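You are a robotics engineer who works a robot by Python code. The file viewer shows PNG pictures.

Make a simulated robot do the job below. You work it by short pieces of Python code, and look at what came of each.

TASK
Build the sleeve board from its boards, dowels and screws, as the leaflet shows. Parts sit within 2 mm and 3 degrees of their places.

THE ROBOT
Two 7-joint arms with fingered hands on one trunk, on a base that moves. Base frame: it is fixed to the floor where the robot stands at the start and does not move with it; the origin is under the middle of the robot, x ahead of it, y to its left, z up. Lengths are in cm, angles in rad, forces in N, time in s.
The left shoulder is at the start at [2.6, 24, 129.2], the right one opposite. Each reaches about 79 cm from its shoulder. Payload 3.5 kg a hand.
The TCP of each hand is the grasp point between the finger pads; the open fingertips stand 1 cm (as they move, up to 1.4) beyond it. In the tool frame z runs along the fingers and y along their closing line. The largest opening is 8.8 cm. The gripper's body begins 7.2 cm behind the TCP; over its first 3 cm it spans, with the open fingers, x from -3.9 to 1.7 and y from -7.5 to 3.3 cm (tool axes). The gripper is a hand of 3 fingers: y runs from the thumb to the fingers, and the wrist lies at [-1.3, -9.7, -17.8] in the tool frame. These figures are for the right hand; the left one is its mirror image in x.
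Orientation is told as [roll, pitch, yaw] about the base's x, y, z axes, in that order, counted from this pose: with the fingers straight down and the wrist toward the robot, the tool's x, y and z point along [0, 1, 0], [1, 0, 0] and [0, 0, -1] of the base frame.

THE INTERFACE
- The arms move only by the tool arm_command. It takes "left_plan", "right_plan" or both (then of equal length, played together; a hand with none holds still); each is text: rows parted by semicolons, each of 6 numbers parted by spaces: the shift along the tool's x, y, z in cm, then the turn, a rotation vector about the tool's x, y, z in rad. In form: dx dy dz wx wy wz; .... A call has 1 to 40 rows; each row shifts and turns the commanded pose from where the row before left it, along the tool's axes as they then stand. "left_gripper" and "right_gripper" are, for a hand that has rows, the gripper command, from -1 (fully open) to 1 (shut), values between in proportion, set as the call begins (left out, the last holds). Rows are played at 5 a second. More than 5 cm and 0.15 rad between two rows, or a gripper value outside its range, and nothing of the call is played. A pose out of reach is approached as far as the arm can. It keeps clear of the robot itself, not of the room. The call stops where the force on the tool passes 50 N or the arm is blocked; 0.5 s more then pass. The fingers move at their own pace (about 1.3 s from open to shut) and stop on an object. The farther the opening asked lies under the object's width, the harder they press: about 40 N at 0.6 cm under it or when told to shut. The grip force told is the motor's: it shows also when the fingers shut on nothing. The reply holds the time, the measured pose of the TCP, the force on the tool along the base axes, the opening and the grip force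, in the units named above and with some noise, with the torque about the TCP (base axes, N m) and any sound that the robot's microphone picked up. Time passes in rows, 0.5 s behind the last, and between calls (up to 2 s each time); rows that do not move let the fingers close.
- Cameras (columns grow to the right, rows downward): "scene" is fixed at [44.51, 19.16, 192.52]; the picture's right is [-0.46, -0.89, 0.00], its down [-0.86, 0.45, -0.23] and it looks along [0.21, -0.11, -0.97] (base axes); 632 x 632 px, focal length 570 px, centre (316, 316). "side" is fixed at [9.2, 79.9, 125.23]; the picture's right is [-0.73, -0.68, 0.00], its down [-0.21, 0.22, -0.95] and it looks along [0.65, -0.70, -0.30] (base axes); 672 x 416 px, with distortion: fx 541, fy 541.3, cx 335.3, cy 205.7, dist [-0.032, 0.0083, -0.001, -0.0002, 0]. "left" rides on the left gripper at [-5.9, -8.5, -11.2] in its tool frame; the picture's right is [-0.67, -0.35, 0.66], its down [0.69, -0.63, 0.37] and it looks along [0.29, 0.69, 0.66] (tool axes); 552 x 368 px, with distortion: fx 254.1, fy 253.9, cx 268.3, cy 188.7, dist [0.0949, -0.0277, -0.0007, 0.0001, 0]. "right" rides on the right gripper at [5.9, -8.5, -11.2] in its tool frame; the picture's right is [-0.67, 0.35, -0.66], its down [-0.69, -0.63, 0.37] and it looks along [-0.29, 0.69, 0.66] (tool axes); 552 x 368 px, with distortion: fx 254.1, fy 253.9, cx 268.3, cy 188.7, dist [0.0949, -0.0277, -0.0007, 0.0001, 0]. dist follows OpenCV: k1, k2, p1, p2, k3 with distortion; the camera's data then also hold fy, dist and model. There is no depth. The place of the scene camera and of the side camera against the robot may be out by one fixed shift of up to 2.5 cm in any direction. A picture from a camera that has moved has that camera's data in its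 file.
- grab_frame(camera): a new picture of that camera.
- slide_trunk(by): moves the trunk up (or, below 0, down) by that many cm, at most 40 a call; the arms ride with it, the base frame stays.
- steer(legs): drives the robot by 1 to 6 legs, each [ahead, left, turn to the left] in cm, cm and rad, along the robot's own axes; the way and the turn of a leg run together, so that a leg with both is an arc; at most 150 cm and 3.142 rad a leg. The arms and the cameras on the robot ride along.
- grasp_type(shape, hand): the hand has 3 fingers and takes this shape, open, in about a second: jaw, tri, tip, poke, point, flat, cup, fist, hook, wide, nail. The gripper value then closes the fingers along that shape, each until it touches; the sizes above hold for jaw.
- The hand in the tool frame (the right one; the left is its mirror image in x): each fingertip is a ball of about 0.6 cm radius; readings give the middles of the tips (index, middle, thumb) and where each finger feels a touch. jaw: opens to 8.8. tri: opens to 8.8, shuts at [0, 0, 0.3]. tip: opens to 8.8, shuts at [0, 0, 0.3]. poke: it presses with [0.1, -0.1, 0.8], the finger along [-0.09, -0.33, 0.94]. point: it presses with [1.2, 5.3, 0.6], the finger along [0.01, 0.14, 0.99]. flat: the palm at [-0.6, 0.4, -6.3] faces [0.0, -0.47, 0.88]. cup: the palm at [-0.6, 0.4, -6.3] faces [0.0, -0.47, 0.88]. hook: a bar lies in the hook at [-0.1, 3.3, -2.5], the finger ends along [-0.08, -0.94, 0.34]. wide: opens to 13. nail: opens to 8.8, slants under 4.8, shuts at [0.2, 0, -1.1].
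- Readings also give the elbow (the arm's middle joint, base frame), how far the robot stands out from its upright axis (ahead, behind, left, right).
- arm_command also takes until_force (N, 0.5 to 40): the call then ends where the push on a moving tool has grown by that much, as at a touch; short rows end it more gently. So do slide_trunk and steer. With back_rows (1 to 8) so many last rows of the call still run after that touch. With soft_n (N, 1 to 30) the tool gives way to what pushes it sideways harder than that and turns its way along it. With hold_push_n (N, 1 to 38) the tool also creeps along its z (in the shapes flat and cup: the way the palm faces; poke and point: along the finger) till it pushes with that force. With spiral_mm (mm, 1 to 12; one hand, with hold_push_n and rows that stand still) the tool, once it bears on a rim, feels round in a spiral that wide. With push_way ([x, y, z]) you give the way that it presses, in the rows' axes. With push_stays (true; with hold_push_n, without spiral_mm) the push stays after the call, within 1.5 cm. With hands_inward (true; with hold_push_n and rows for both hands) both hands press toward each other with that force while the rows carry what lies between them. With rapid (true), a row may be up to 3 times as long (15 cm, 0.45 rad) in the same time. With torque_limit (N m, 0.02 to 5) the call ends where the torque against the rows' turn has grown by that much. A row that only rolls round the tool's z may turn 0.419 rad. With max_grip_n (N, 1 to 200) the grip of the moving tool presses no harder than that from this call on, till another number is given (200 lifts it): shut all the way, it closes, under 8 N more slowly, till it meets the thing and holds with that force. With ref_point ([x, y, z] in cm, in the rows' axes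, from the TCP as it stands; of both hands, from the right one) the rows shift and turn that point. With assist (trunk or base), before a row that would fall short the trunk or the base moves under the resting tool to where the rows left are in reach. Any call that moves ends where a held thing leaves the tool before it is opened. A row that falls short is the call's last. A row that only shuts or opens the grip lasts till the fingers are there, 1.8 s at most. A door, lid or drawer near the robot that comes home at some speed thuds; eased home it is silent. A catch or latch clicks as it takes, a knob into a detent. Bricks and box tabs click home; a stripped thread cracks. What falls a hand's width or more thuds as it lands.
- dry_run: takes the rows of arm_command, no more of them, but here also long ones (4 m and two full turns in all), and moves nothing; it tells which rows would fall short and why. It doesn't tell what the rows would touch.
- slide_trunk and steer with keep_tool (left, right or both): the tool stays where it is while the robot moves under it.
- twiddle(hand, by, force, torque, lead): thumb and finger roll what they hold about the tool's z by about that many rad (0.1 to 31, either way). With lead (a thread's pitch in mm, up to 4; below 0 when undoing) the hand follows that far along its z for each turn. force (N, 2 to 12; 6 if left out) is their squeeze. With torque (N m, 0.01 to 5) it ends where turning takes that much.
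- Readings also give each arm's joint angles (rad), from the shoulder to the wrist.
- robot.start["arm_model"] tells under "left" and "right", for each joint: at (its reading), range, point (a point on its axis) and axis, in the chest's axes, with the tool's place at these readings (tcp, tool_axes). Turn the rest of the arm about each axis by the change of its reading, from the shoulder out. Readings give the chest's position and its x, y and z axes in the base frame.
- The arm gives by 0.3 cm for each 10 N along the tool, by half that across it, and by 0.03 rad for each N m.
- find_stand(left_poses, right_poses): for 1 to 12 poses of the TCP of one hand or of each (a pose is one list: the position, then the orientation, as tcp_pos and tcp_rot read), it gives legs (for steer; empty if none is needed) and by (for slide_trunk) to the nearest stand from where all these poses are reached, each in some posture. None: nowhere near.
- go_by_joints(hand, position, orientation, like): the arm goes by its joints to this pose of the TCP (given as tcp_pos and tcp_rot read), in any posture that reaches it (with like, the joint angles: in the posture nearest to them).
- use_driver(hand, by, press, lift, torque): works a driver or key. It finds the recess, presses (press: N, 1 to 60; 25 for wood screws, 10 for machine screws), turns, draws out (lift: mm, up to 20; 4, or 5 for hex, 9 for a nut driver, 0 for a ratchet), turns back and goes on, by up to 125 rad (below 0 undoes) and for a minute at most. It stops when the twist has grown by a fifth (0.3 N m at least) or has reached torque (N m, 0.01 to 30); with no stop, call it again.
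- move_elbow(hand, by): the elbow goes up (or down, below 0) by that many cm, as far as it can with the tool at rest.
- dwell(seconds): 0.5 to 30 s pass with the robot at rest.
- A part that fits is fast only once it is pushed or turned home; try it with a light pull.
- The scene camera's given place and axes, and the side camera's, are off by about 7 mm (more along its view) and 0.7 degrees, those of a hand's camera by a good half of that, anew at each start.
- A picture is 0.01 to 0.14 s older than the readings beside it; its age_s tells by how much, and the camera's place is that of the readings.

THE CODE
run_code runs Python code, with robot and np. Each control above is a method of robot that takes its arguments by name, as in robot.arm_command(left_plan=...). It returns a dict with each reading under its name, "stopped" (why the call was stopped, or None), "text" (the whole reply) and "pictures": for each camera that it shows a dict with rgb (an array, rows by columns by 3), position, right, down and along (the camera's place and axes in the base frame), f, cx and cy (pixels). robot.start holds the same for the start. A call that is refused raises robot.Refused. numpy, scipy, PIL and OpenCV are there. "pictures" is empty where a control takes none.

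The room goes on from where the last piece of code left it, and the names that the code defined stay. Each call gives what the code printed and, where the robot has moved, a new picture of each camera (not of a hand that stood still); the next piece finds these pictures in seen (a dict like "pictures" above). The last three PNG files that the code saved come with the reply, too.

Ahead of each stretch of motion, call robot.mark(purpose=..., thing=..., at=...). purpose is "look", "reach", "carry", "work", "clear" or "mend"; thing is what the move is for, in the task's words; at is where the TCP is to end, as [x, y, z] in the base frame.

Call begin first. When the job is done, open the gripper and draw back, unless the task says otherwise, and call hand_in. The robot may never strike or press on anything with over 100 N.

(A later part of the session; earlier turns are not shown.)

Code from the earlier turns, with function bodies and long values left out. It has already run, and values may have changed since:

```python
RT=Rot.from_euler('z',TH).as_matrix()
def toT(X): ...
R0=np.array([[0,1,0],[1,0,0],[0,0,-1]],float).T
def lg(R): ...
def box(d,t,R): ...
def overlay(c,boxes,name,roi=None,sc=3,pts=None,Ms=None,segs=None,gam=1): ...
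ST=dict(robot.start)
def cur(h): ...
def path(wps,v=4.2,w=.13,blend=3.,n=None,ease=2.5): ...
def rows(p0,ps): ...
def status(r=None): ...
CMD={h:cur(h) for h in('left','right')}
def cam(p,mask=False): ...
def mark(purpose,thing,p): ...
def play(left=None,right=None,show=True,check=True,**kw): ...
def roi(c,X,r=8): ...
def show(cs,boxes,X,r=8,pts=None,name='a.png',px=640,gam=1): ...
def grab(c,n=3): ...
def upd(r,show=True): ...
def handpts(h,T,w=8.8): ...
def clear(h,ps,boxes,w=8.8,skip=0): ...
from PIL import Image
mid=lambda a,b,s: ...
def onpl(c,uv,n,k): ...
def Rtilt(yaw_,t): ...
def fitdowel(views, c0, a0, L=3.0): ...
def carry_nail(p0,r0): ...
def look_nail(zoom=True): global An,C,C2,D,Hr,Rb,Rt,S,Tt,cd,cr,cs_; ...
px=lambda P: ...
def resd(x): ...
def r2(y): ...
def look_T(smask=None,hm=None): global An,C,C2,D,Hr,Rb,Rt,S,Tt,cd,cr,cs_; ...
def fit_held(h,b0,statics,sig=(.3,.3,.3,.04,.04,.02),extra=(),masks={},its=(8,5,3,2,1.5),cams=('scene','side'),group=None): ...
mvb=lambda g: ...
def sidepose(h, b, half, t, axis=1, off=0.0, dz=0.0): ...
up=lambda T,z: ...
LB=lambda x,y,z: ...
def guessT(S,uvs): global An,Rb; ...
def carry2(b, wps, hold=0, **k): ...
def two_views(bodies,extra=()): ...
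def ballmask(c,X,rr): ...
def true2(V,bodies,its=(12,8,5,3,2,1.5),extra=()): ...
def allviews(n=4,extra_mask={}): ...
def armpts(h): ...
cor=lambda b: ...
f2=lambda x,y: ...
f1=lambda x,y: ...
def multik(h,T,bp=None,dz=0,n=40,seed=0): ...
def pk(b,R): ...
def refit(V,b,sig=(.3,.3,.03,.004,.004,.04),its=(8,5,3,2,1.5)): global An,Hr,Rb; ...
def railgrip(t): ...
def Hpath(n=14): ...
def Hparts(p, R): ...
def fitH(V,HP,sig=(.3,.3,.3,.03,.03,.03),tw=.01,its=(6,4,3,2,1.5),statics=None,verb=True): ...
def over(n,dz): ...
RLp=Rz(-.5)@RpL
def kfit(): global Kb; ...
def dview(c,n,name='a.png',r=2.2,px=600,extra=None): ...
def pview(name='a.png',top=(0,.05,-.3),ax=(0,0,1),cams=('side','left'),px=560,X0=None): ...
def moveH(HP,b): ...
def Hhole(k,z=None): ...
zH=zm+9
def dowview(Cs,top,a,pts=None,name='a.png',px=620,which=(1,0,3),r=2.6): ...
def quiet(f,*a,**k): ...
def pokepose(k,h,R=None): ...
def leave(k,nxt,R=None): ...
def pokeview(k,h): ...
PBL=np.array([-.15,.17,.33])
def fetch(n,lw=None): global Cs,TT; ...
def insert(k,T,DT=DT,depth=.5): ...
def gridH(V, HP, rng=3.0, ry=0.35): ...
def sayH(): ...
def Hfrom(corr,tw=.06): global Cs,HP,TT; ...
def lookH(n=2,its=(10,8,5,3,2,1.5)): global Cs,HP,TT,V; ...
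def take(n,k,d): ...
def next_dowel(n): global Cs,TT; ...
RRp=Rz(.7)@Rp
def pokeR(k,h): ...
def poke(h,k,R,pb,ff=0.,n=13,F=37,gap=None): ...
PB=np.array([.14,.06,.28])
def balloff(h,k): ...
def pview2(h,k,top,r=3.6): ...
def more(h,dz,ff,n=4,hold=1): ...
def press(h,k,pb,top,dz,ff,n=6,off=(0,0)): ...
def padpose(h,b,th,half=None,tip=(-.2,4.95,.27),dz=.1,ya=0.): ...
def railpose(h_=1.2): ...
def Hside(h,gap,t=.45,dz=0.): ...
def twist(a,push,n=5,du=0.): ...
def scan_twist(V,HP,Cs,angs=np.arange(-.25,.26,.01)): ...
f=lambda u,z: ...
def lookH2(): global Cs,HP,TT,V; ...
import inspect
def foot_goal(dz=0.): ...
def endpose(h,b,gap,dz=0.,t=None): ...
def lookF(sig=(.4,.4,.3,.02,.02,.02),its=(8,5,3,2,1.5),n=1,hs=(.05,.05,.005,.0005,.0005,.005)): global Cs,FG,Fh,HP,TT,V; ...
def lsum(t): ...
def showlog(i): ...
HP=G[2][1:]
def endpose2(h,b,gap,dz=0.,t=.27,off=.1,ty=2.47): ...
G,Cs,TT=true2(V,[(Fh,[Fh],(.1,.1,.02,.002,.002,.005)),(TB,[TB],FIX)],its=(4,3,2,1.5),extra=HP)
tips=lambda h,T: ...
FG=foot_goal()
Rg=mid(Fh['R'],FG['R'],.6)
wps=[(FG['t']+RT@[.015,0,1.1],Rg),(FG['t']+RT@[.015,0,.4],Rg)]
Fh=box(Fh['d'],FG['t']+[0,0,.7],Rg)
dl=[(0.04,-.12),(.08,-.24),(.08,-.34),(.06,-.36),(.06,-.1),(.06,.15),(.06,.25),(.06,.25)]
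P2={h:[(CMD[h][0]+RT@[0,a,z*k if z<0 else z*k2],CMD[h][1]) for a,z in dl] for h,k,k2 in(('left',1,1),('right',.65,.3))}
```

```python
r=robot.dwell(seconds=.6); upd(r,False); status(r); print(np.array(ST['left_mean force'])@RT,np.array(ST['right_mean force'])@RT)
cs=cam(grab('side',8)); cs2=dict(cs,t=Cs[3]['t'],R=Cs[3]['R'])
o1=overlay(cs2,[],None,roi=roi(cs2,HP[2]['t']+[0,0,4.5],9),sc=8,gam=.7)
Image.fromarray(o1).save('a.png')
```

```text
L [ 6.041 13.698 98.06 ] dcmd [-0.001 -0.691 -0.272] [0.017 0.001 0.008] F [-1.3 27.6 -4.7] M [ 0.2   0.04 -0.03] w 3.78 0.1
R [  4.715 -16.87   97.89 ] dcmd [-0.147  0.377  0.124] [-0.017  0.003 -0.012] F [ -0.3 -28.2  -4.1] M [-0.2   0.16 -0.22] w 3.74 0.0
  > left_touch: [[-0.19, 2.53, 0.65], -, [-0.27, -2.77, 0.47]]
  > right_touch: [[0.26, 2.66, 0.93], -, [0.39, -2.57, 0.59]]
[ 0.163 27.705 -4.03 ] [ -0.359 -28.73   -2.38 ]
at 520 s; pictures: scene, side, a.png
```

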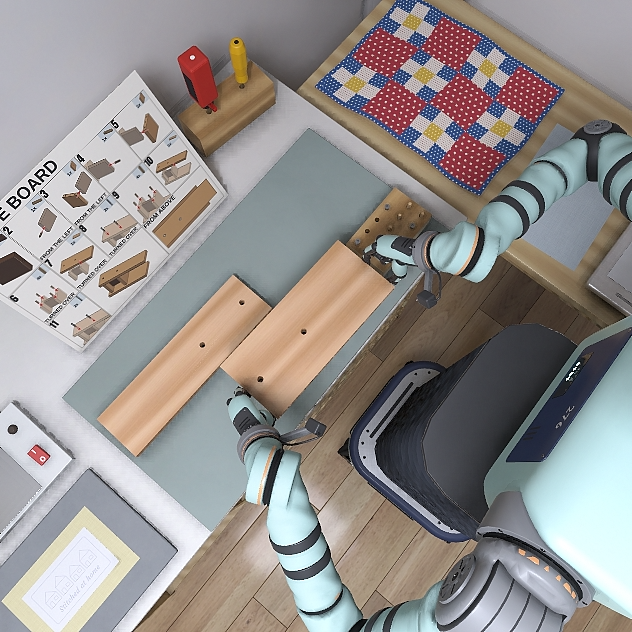

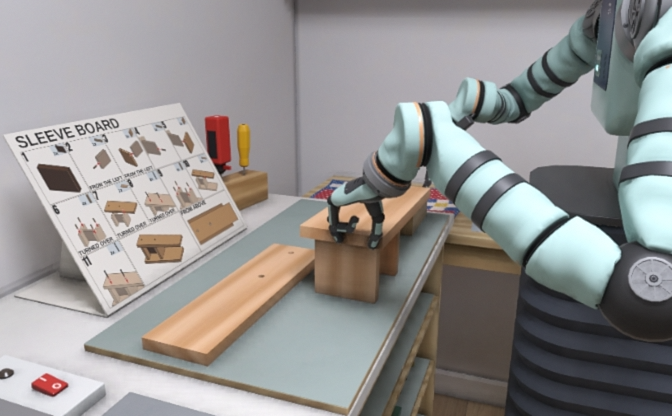

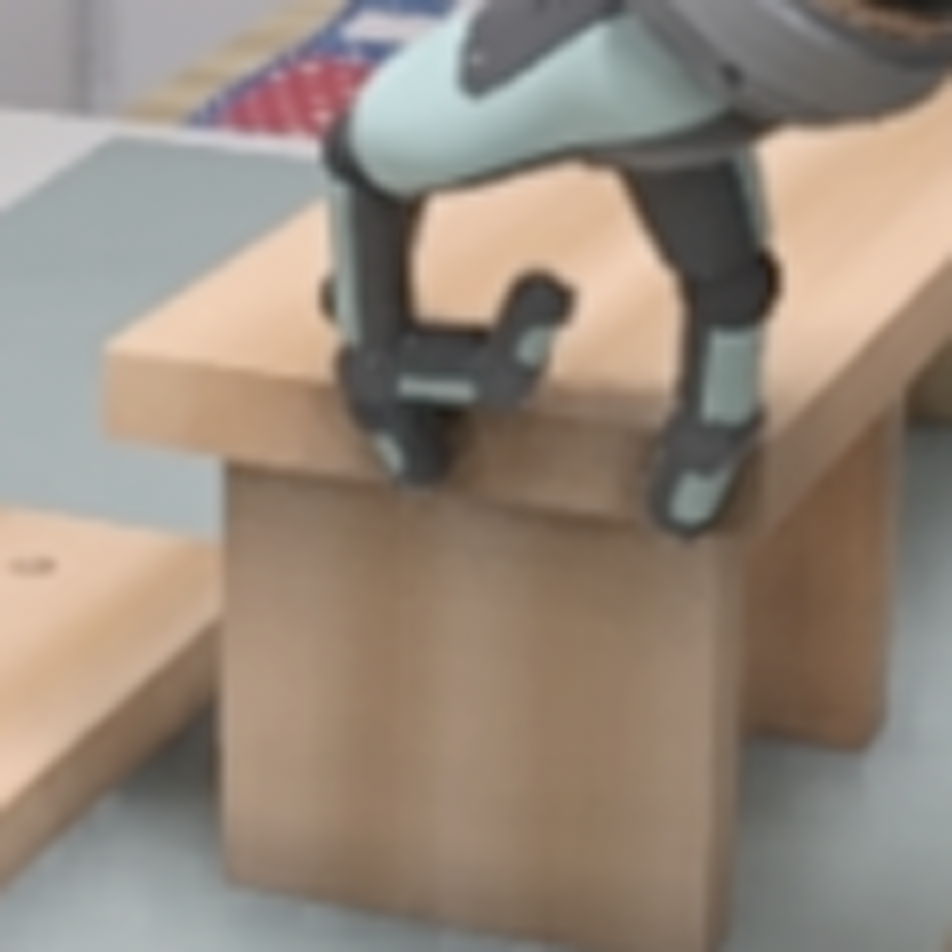

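```python
for h,s in(('left',1),('right',-1)): CMD[h]=(cur(h)[0]-RT@[0,s*.42,0]+[0,0,.2 if s>0 else .1],CMD[h][1])
ztop=zH+1.8+.8
def onfoot(x,y,z): return FG['t']+FG['R']@[x,y,0]+[0,0,z-FG['t'][2]]
PkL=(onfoot(0,11.0,ztop+.62+1.8)-RLp@PBL,RLp); PkR=(onfoot(0,2.3,ztop+.62+1.8)-RRp@PB,RRp)
print(lg(RT.T@RLp@R0.T),lg(RT.T@RRp@R0.T))
def rel(h,s):
    p,R=CMD[h]; return [(p+RT@[0,0,-.15],R),(p+RT@[0,s*.45,-.2],R),(p+RT@[0,s*1.1,-.15],R),(p+RT@[0,s*1.9,.2],R)]
PL=rel('left',1); PR=rel('right',-1)
PkL=(onfoot(0,12.05+1.1,ztop+.62+2.5)-RLp@PBL,RLp); PkR=(onfoot(0,1.25-.0,ztop+.62+2.5)-RRp@PB,RRp)
PL+=path([PL[-1],(PL[-1][0]+RT@[0,.5,4.2],mid(PL[-1][1],RLp,.3)),PkL],v=3,w=.13,blend=1.5,n=12,ease=1.5)
PR+=path([PR[-1],(PR[-1][0]+RT@[0,-.3,4.6],mid(PR[-1][1],RRp,.2)),PkR],v=3,w=.13,blend=1.5,n=12,ease=1.5)
for h,ps in(('left',PL),('right',PR)): clear(h,ps[3:],{'foot':Fh},w=4.4)
print(robot.dry_run(left_plan=rows(CMD['left'],PL),right_plan=rows(CMD['right'],PR))['text'])
XL,rL=handpts('left',PL[-1],4.4); XR,rR=handpts('right',PR[-1],4.4); print((np.linalg.norm(XL[:,None]-XR[None],axis=2)-rL[:,None]-rR[None]).min())
```

```text
[-0.174 -0.307 -0.495] [ 0.206 -0.291  0.693]
left {'foot': (0.4, 'row', 0, 'pt', 0)}
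right {'foot': (0.7, 'row', 0, 'pt', 0)}
every row is in reach
left fingertips at the last pose, as now bent (base frame): [[61.6, 22.4, 102.6], [57.7, 23.9, 105.6], [57.0, 22.9, 101.0]]
right fingertips at the last pose, as now bent (base frame): [[64.7, 13.8, 102.7], [63.8, 9.6, 105.7], [62.6, 9.6, 101.0]]
7.282840381801416
at 520 s; pictures: scene, side
```

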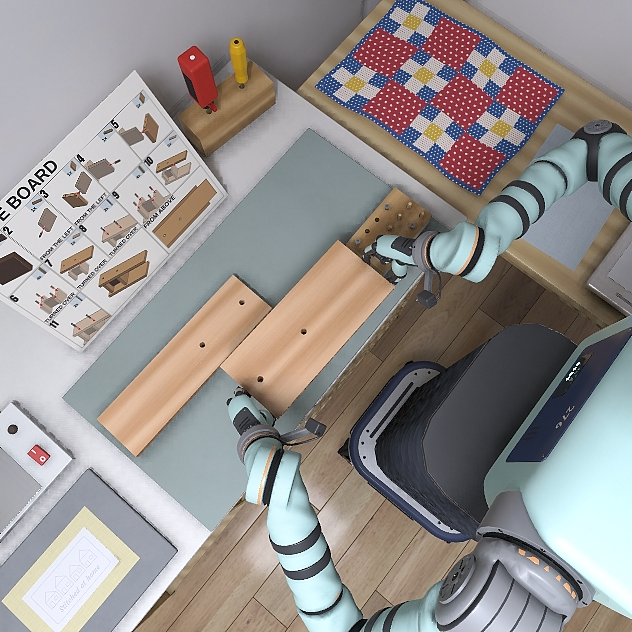

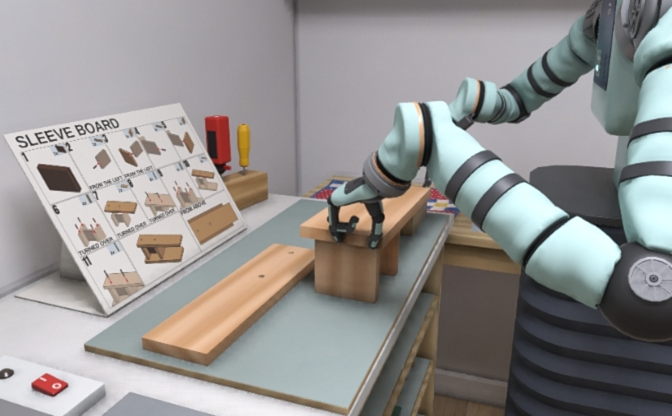

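```python
PL=rel('left',1); PR=rel('right',-1)
PkL=(onfoot(0,10.95,ztop+.62+2.5)-RLp@PBL,RLp); PkR=(onfoot(0,2.35,ztop+.62+2.5)-RRp@PB,RRp)
PL+=path([PL[-1],(PL[-1][0]+RT@[0,.5,4.4],mid(PL[-1][1],RLp,.3)),PkL],v=3,w=.13,blend=1.5,n=12,ease=1.5)
PR+=path([PR[-1],(PR[-1][0]+RT@[0,-.3,4.8],mid(PR[-1][1],RRp,.2)),PkR],v=3,w=.13,blend=1.5,n=12,ease=1.5)
mark('reach','foot',PkR[0])
r=play(left=PL,right=PR,check=False,left_gripper=-.02,right_gripper=-.02)
if not r.get('stopped'):
    for h in('left','right'): r=robot.grasp_type(shape='poke',hand=h); upd(r,False)
    status(r)
lookF(n=2,sig=(.2,.2,.3,.02,.02,.02),hs=(.15,.15,.005,.0005,.0005,.015),its=(5,3,2,1.5))
show([Cs[2],Cs[3]],[Fh]+HP,Fh['t']-[0,0,3],r=20)
```

```text
L [  8.267   9.427 101.99 ] dcmd [ 0.029 -0.379 -0.084] [-0.001 -0.006  0.003] F [ 0.2 -0.3 -0.2] M [-0.01  0.   -0.04] w 4.53 0.1
R [  7.882   1.006 102.23 ] dcmd [-0.194  0.298  0.166] [-0.003 -0.002 -0.004] F [-0.3 -0.1  0.3] M [0.02 0.01 0.01] w 4.48 0.1
  > left joints allow a turn about the tool's z of: [4.538, -1.222]
  > right joints allow a turn about the tool's z of: [1.047, -2.269]
L [  8.267   9.427 101.99 ] dcmd [ 0.029 -0.379 -0.084] [-0.001 -0.006  0.003] F [-0.1 -0.2 -0.4] M [ 0.01 -0.    0.02] w 0.0 0.0
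R [  7.882   1.006 102.22 ] dcmd [-0.194  0.298  0.156] [-0.003 -0.002 -0.004] F [ 0.7 -0.1 -0.2] M [-0.01  0.03 -0.01] w 0.0 0.0
 body 0 [ 8.081 -1.701 97.726] moved [ 0.097 -0.171  0.03  -0.003  0.004  0.001]
 body 1 [22.584 16.501 88.036] moved [-0.003  0.003  0.003 -0.    -0.    -0.   ]
 body 2 [ 8.383  5.008 91.53 ] moved [ 0.125 -0.172  0.001  0.     0.     0.001]
 view 0 [ 0.088  0.064 -0.212 -0.001 -0.004 -0.001] [(0, 0, 125, 0.09), (1, 0, 24, 0.07), (2, 0, 69, 0.06), (2, 2, 14, 0.06)]
 view 1 [ 0.211 -0.065 -0.146  0.006 -0.     0.003] [(0, 0, 152, 0.1), (1, 0, 40, 0.08), (2, 0, 23, 0.1), (2, 2, 72, 0.09)]
 view 2 [-0.012  0.016 -0.038  0.     0.    -0.   ] [(0, 0, 87, 0.05), (1, 0, 121, 0.08)]
 view 3 [ 0.025 -0.052 -0.038 -0.     0.     0.   ] [(0, 0, 231, 0.1), (1, 0, 305, 0.14), (2, 0, 9, 0.08), (2, 2, 117, 0.2)]
foot [ 8.081 -1.701 97.726] [ 0.008 -0.001 -0.038]
A [ 8.177 -0.324 91.568] B [ 8.543 10.432 91.586] yaw -0.030 spacing 10.76 twists [-0.004, -0.038, -0.003]
off goal [-0.053 -0.109  0.712] [ 0.008 -0.001 -0.003]
  B [array([-0.01, -0.09,  0.8 ]), array([-0.01, -0.12,  0.81])]
  A [array([-0.05, -0.09,  0.72]), array([-0.05, -0.11,  0.72])]
left [-0.111 11.208  4.016]
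right [-0.095  2.76   4.355]
at 527 s; pictures: scene, right, left, side, a.png
```

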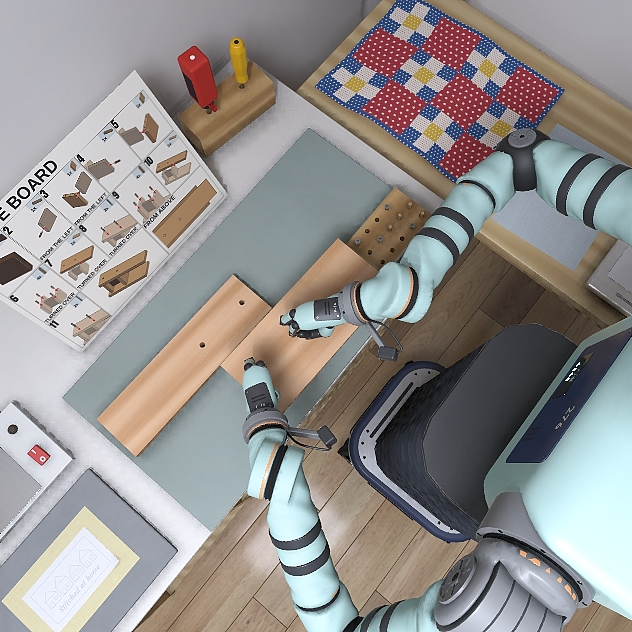

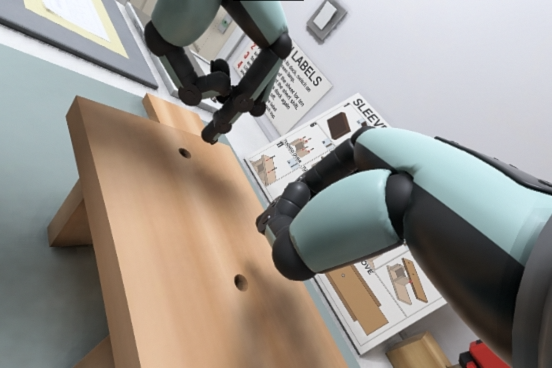

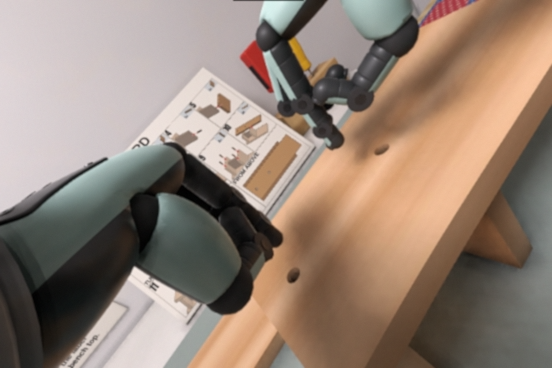

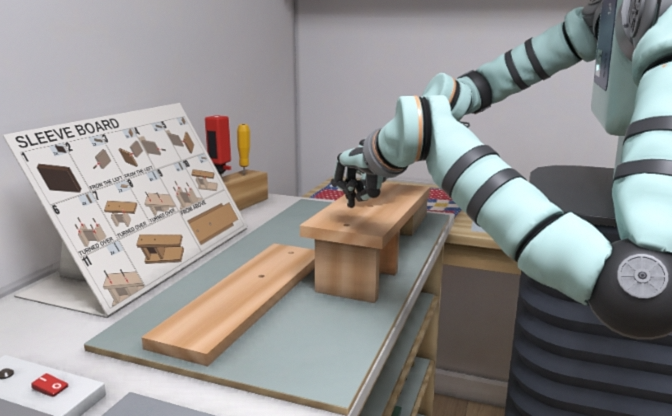

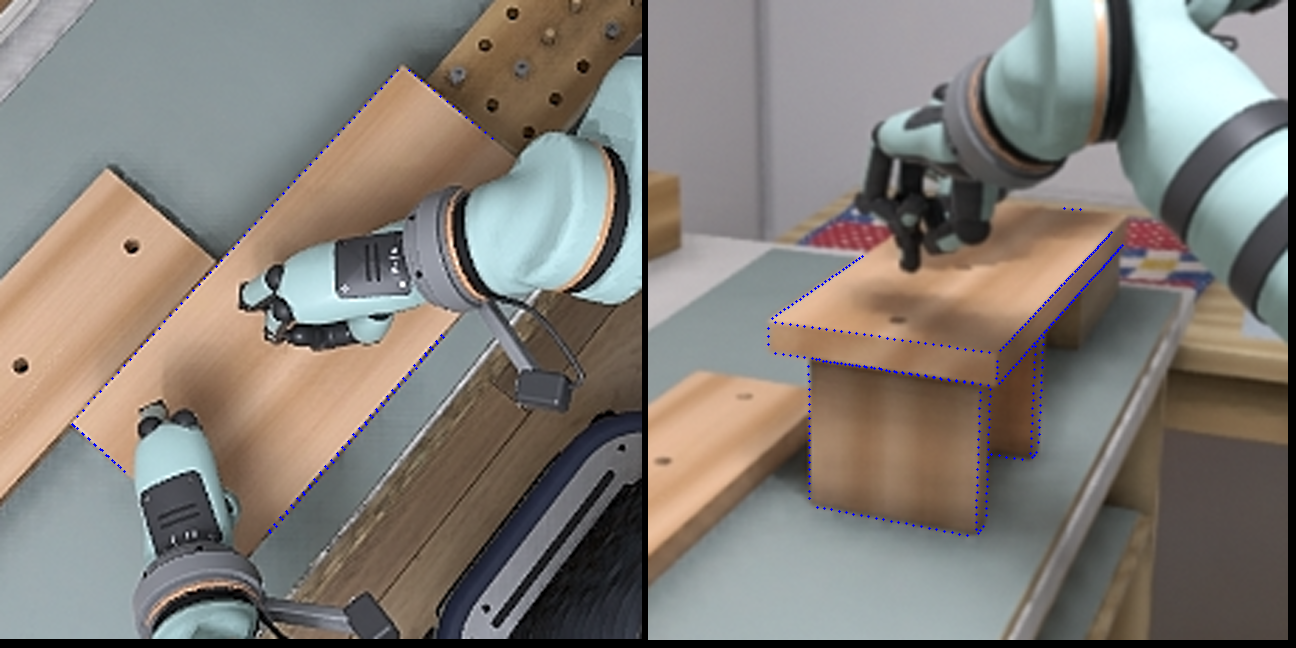

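```python
for b in HP: b['t'][2]+=.03
for h in('left','right'): CMD[h]=(cur(h)[0]+.8*(TT[h][0]-cur(h)[0]),CMD[h][1])
PBh={'left':PBL,'right':PB}
def pokeat(h,b,x,y,dz=0.):
    R=CMD[h][1]; return b['t']+b['R']@[x,y,.9]+[0,0,.62+dz]-R@PBh[h],R
def press2(b,xy,dz,ff=.45,n=7,hold=2,pre=2,**kw):
    P={}
    for h,(x,y) in xy.items():
        T=pokeat(h,b,x,y); p0=CMD[h][0]; e=T[0]-p0; d=dz[h] if isinstance(dz,dict) else dz
        pr=[(p0+e*[min(1,1.3*i/(pre+1)),min(1,1.3*i/(pre+1)),(i/(pre+1))**1.],T[1]) for i in range(1,pre+2)]
        pr+=[(T[0]+RT@[ff*min(1,d*i/n/2.),0,-d*i/n],T[1]) for i in range(1,n+1)]; P[h]=pr+[pr[-1]]*hold
    r=play(**P,check=False,**kw)
    for h in P: print(h,'mean',np.round(np.array(ST.get(h+'_mean force',[0,0,0]))@RT,1),ST[h+'_fingertips'][0])
    return r
mark('work','foot',pokeat('right',Fh,0,2.4,-1)[0])
r=press2(Fh,{'left':(0,11.0),'right':(0,2.4)},2.1,max_grip_n=200)
lookF(n=1,sig=(.2,.2,.5,.02,.02,.02),hs=(.15,.15,.005,.0005,.0005,.015),its=(8,5,3,2,1.5))
show([Cs[2],Cs[3]],[Fh]+HP,Fh['t']-[0,0,3],r=20)
```

```text
L [ 8.149  9.532 99.04 ] dcmd [-0.644 -0.035  1.567] [-0.006 -0.023  0.003] F [-1.5  3.3 25.9] M [-0.08 -0.11 -0.03] w 0.0 0.1
R [ 8.025  0.294 98.86 ] dcmd [-0.589 -0.177  1.465] [ 0.015 -0.018  0.   ] F [-4.8  0.4 32.6] M [ 0.18 -0.15  0.02] w 0.0 0.0
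  > left_touch: [[-0.1, 0.27, 0.81], -, -]
  > right_touch: [[0.19, 0.51, 0.76], -, -]
  > left joints allow a turn about the tool's z of: [4.363, -1.047]
  > right joints allow a turn about the tool's z of: [1.047, -2.793]
left mean [-0.8  3.8 26.9] [-0.28, -0.02, 0.3]
right mean [-3.3 -0.2 32.5] [0.18, 0.19, 0.28]
 body 0 [ 8.063 -1.686 97.348] moved [-0.018  0.015 -0.378 -0.008  0.004 -0.001]
 body 1 [22.585 16.501 88.037] moved [-0.002  0.003  0.004 -0.    -0.    -0.   ]
 body 2 [ 8.419  5.023 91.561] moved [ 0.036  0.015  0.001  0.    -0.    -0.001]
 view 0 [ 0.07  -0.009 -0.267 -0.001 -0.003  0.003] [(0, 0, 121, 0.13), (1, 0, 29, 0.04), (2, 0, 77, 0.06), (2, 1, 35, 0.58), (2, 2, 46, 0.16)]
 view 1 [ 0.091  0.089 -0.085  0.002 -0.002  0.002] [(0, 0, 142, 0.13), (1, 0, 8, 0.19), (2, 0, 78, 0.21), (2, 2, 82, 0.08)]
 view 2 [-0.025  0.011 -0.021  0.     0.    -0.   ] [(0, 0, 99, 0.05), (1, 0, 120, 0.09)]
 view 3 [ 0.041 -0.074 -0.047 -0.     0.001  0.   ] [(0, 0, 193, 0.13), (1, 0, 304, 0.15), (2, 0, 10, 0.14), (2, 2, 87, 0.29)]
foot [ 8.063 -1.686 97.348] [ 0.     0.003 -0.039]
A [ 8.208 -0.308 91.598] B [ 8.585 10.448 91.618] yaw -0.031 spacing 10.76 twists [-0.004, -0.038, -0.003]
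off goal [-0.1   -0.109  0.335] [ 0.     0.003 -0.004]
  B [array([-0.05, -0.1 ,  0.34]), array([-0.06, -0.12,  0.33])]
  A [array([-0.1 , -0.1 ,  0.34]), array([-0.1 , -0.12,  0.33])]
left [-0.257 11.238  1.47 ]
right [-0.03   2.114  1.458]
at 530 s; pictures: scene, right, left, side, a.png
```

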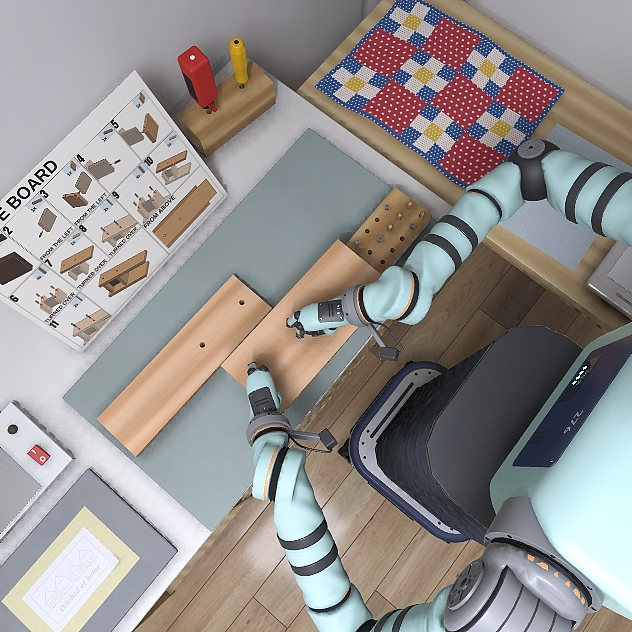

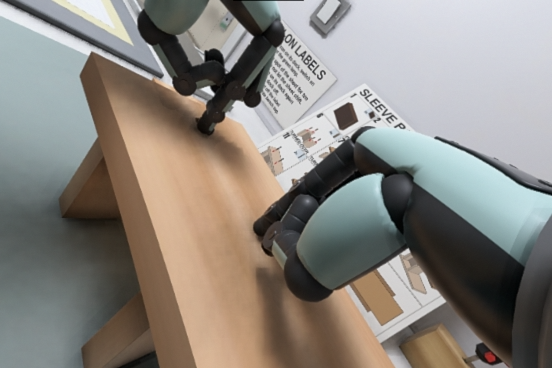

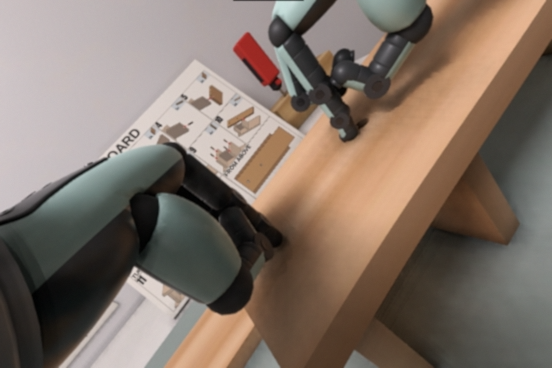

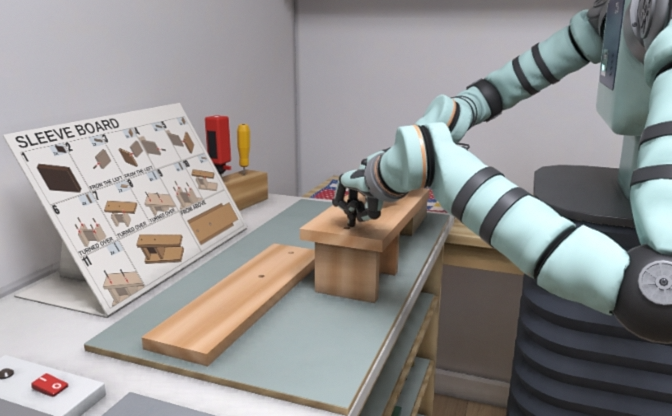

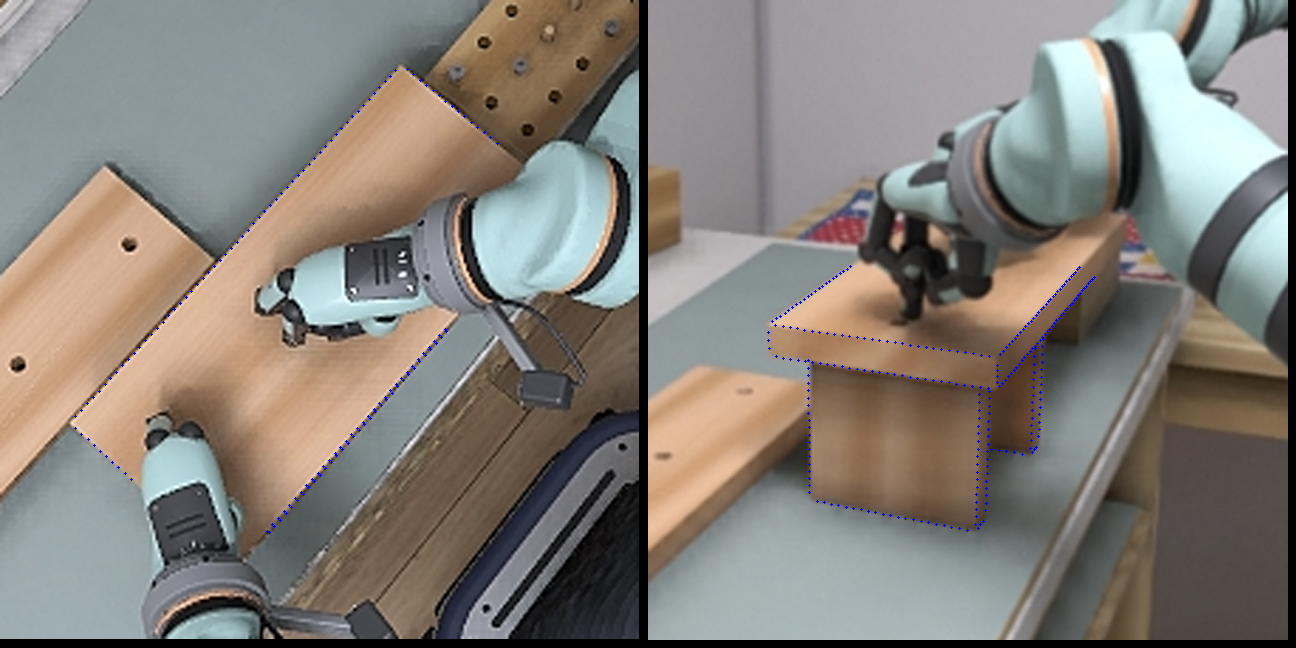

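```python
def more2(dz,ff=.2,n=5,hold=2,dv={}):
    P={h:[(CMD[h][0]+RT@[ff,dv.get(h,0),-d]*i/n,CMD[h][1]) for i in range(1,n+1)] for h,d in dz.items()}
    P={h:p+[p[-1]]*hold for h,p in P.items()}
    r=play(**P,check=False)
    for h in P: print(h,'mean',np.round(np.array(ST.get(h+'_mean force',[0,0,0]))@RT,1),ST[h+'_fingertips'][0])
    return r
r=more2({'left':1.2,'right':.9},ff=.2,dv={'left':.1})
lookF(n=1,sig=(.1,.1,.3,.02,.02,.01),hs=(.1,.1,.005,.0005,.0005,.01),its=(5,3,2,1.5))
```

```text
L [ 8.177  9.52  98.51 ] dcmd [-0.816 -0.147  2.237] [-0.012 -0.031  0.004] F [-4.2  4.7 44. ] M [-0.1  -0.09  0.  ] w 0.0 0.0
R [ 7.96   0.321 98.6  ] dcmd [-0.853 -0.149  2.105] [ 0.022 -0.024  0.003] F [-5.  -1.3 43.4] M [ 0.25 -0.17  0.03] w 0.0 0.0
  > left_touch: [[-0.12, 0.12, 0.69], -, -]
  > right_touch: [[0.0, 0.47, 0.77], -, -]
  > left joints allow a turn about the tool's z of: [4.712, -1.047]
  > right joints allow a turn about the tool's z of: [1.047, -2.793]
left mean [-3.4  3.3 44.3] [-0.12, -0.12, 0.19]
right mean [-3.2  0.4 44. ] [0.26, 0.13, 0.31]
 body 0 [ 8.056 -1.656 97.165] moved [-0.007  0.03  -0.183 -0.005  0.     0.001]
 body 1 [22.586 16.498 88.049] moved [-0.001  0.001  0.015  0.    -0.    -0.   ]
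 body 2 [ 8.384  5.034 91.557] moved [-0.035  0.01  -0.003 -0.     0.     0.004]
 view 0 [ 0.18   0.113 -0.094 -0.007 -0.006 -0.003] [(0, 0, 116, 0.1), (1, 0, 30, 0.15), (2, 0, 66, 0.12), (2, 1, 39, 0.22), (2, 2, 40, 0.16)]
 view 1 [ 0.181  0.113  0.022 -0.002  0.001  0.003] [(0, 0, 143, 0.15), (1, 0, 8, 0.48), (2, 0, 78, 0.27), (2, 2, 82, 0.09)]
 view 2 [-0.031  0.015 -0.012  0.     0.    -0.   ] [(0, 0, 101, 0.07), (1, 0, 119, 0.11)]
 view 3 [ 0.028 -0.056 -0.021 -0.     0.001  0.   ] [(0, 0, 184, 0.16), (1, 0, 305, 0.15), (2, 0, 10, 0.06), (2, 2, 87, 0.1)]
foot [ 8.056 -1.656 97.165] [-0.005  0.003 -0.038]
A [ 8.192 -0.298 91.595] B [ 8.531 10.458 91.615] yaw -0.027 spacing 10.76 twists [-0.004, -0.038, -0.002]
off goal [-0.096 -0.089  0.152] [-0.005  0.003 -0.006]
  B [array([-0.02, -0.08,  0.1 ]), array([-0.02, -0.12,  0.08])]
  A [array([-0.09, -0.07,  0.15]), array([-0.09, -0.11,  0.14])]
left [-0.082 11.195  1.393]
right [-0.017  2.107  1.447]
at 532 s; pictures: scene, left, side
```

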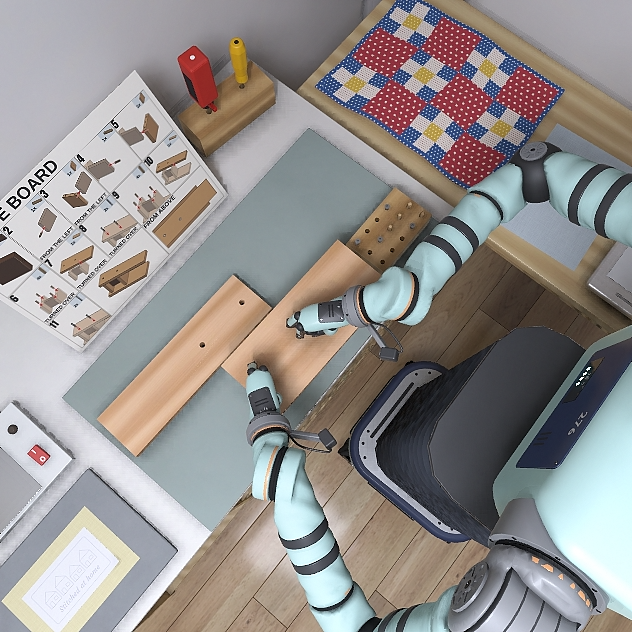

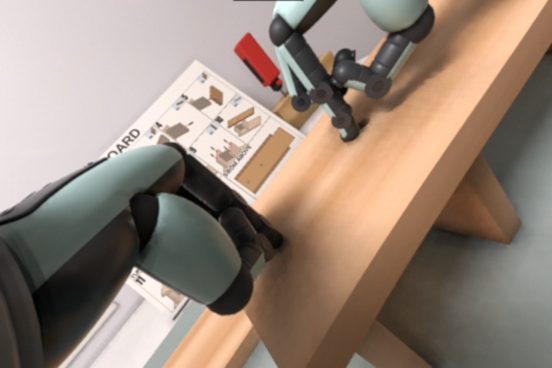

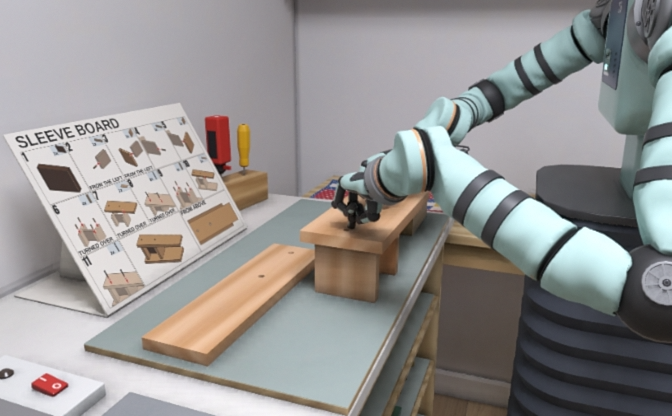

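```python
def hop2(b,xy,dz,ff,lift=.6,n=6,hold=2):
    P={}
    for h,(x,y) in xy.items():
        T=pokeat(h,b,x,y); p0=CMD[h][0]; here=cur(h)[0]; top=T[0][2]+lift
        a=np.array([here[0],here[1],T[0][2]+.05]); 
        pr=[(p0+(a-p0)*s,T[1]) for s in(.3,.65,1.)]
        pr+=[(np.r_[(a+(T[0]-a)*s)[:2],T[0][2]+lift*k],T[1]) for s,k in((.08,.8),(.4,1.1),(.75,1.1),(.97,.7),(1,.1))]
        pr+=[(T[0]+RT@[ff*min(1,dz*i/n/2.),0,-dz*i/n],T[1]) for i in range(1,n+1)]; P[h]=pr+[pr[-1]]*hold
    r=play(**P,check=False,show=False); print(r.get('stopped'))
    for h in P: print(h,toT(cur(h)[0]),'mean',np.round(np.array(ST.get(h+'_mean force',[0,0,0]))@RT,1),ST[h+'_fingertips'][0])
    return r
mark('work','foot',pokeat('right',Fh,-3,1.6)[0])
r=hop2(Fh,{'left':(-3,11.8),'right':(-3,1.5)},2.15,.5)
quiet(lookF,n=1,sig=(.1,.1,.3,.02,.02,.01),hs=(.1,.1,.005,.0005,.0005,.01),its=(5,3,2,1.5))
def sayF():
    print('foot',toT(Fh['t']),lg(RT.T@Fh['R'])); sayH()
    for nm,y in(('B',12.05),('A',1.25)): print(' ',nm,[np.round((Fh['t']+Fh['R']@[x,y,-.9]-FG['t']-FG['R']@[x,y,-.9])@RT,2) for x in(-3.3,3.3)])
sayF()
```

```text
None
left [ 5.197 10.384 98.58 ] mean [ 0.2  6.3 36. ] [-0.2, 0.0, 0.22]
right [ 5.001 -0.453 98.71 ] mean [-3.6 -4.1 41.5] [0.26, 0.13, 0.31]
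foot [ 8.082 -1.662 97.082] [-0.003 -0.    -0.038]
A [ 8.206 -0.324 91.595] B [ 8.56  10.433 91.613] yaw -0.029 spacing 10.76 twists [-0.004, -0.038, -0.002]
  B [array([-0.02, -0.06,  0.03]), array([-0.02, -0.09,  0.03])]
  A [array([-0.08, -0.06,  0.06]), array([-0.08, -0.09,  0.07])]
at 536 s; pictures: scene, right, left, side
```

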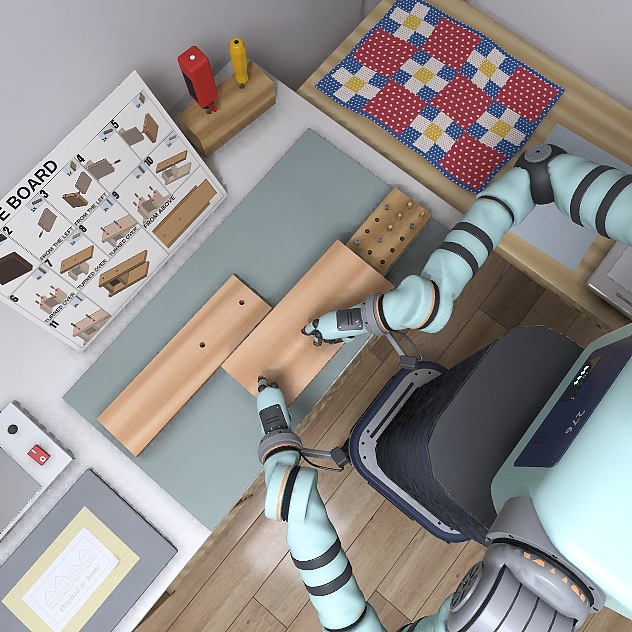

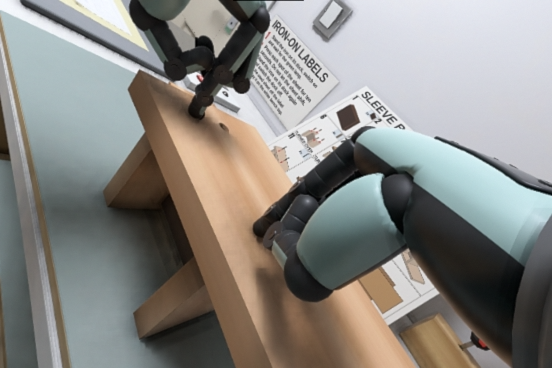

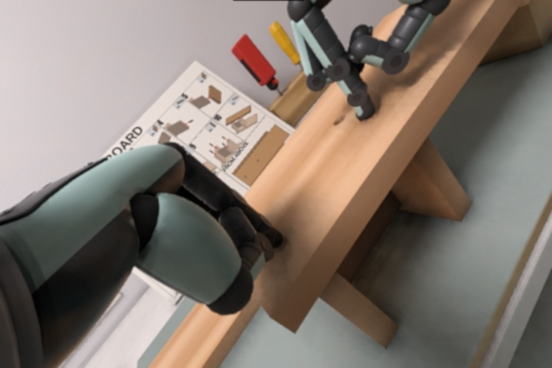

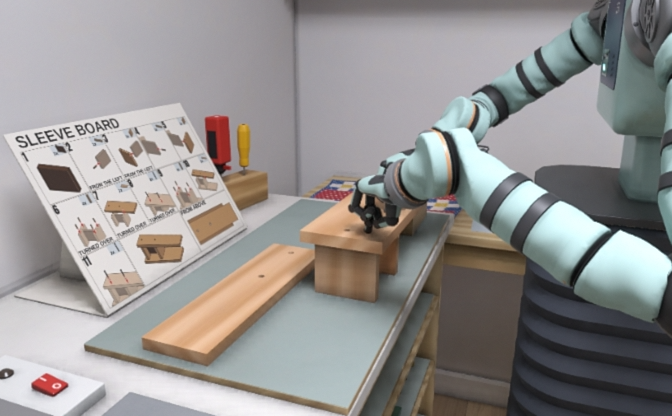

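```python
mark('work','foot',pokeat('right',Fh,3,1.6)[0])
r=hop2(Fh,{'left':(2.9,11.8),'right':(2.9,1.5)},2.2,.35,hold=2)
P={h:[(CMD[h][0]+(np.r_[cur(h)[0][:2],pokeat(h,Fh,0,0)[0][2]+.1]-CMD[h][0])*s,CMD[h][1]) for s in(.3,.65,1.)] for h in('left','right')}
P={h:p+[up(p[-1],1.),up(p[-1],1.8)] for h,p in P.items()}
r=play(**P,check=False)
quiet(lookF,n=2,sig=(.1,.1,.3,.02,.02,.01),hs=(.1,.1,.005,.0005,.0005,.01),its=(5,3,2,1.5)); sayF()
show([Cs[2],Cs[3]],[Fh]+HP,Fh['t']-[0,0,3],r=20)
```

```text
None
left [11.025 10.265 98.59 ] mean [-1.6  4.9 34.6] [-0.23, 0.14, 0.3]
right [10.87  -0.731 98.71 ] mean [-2.6 -2.7 40. ] [0.15, 0.31, 0.28]
L [ 10.86   10.259 101.06 ] dcmd [-0.165 -0.006  0.318] [-0.002 -0.004  0.004] F [ 0.3  0.4 -1.3] M [-0.02 -0.01  0.01] w 0.0 0.1
R [ 10.835  -0.738 100.68 ] dcmd [-0.035 -0.007 -0.052] [ 0.001 -0.003 -0.001] F [-0.3 -0.5  0. ] M [ 0.01 -0.02 -0.04] w 0.0 0.0
  > left joints allow a turn about the tool's z of: [4.538, -1.222]
  > right joints allow a turn about the tool's z of: [1.222, -2.618]
foot [ 8.11  -1.678 97.021] [ 0.001 -0.    -0.037]
A [ 8.177 -0.28  91.595] B [ 8.493 10.478 91.613] yaw -0.025 spacing 10.76 twists [-0.004, -0.038, -0.002]
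  B [array([ 0.06, -0.11,  0.02]), array([ 0.06, -0.16,  0.02])]
  A [array([-0.02, -0.1 ,  0.01]), array([-0.02, -0.15,  0.01])]
at 541 s; pictures: scene, right, left, side, a.png
```

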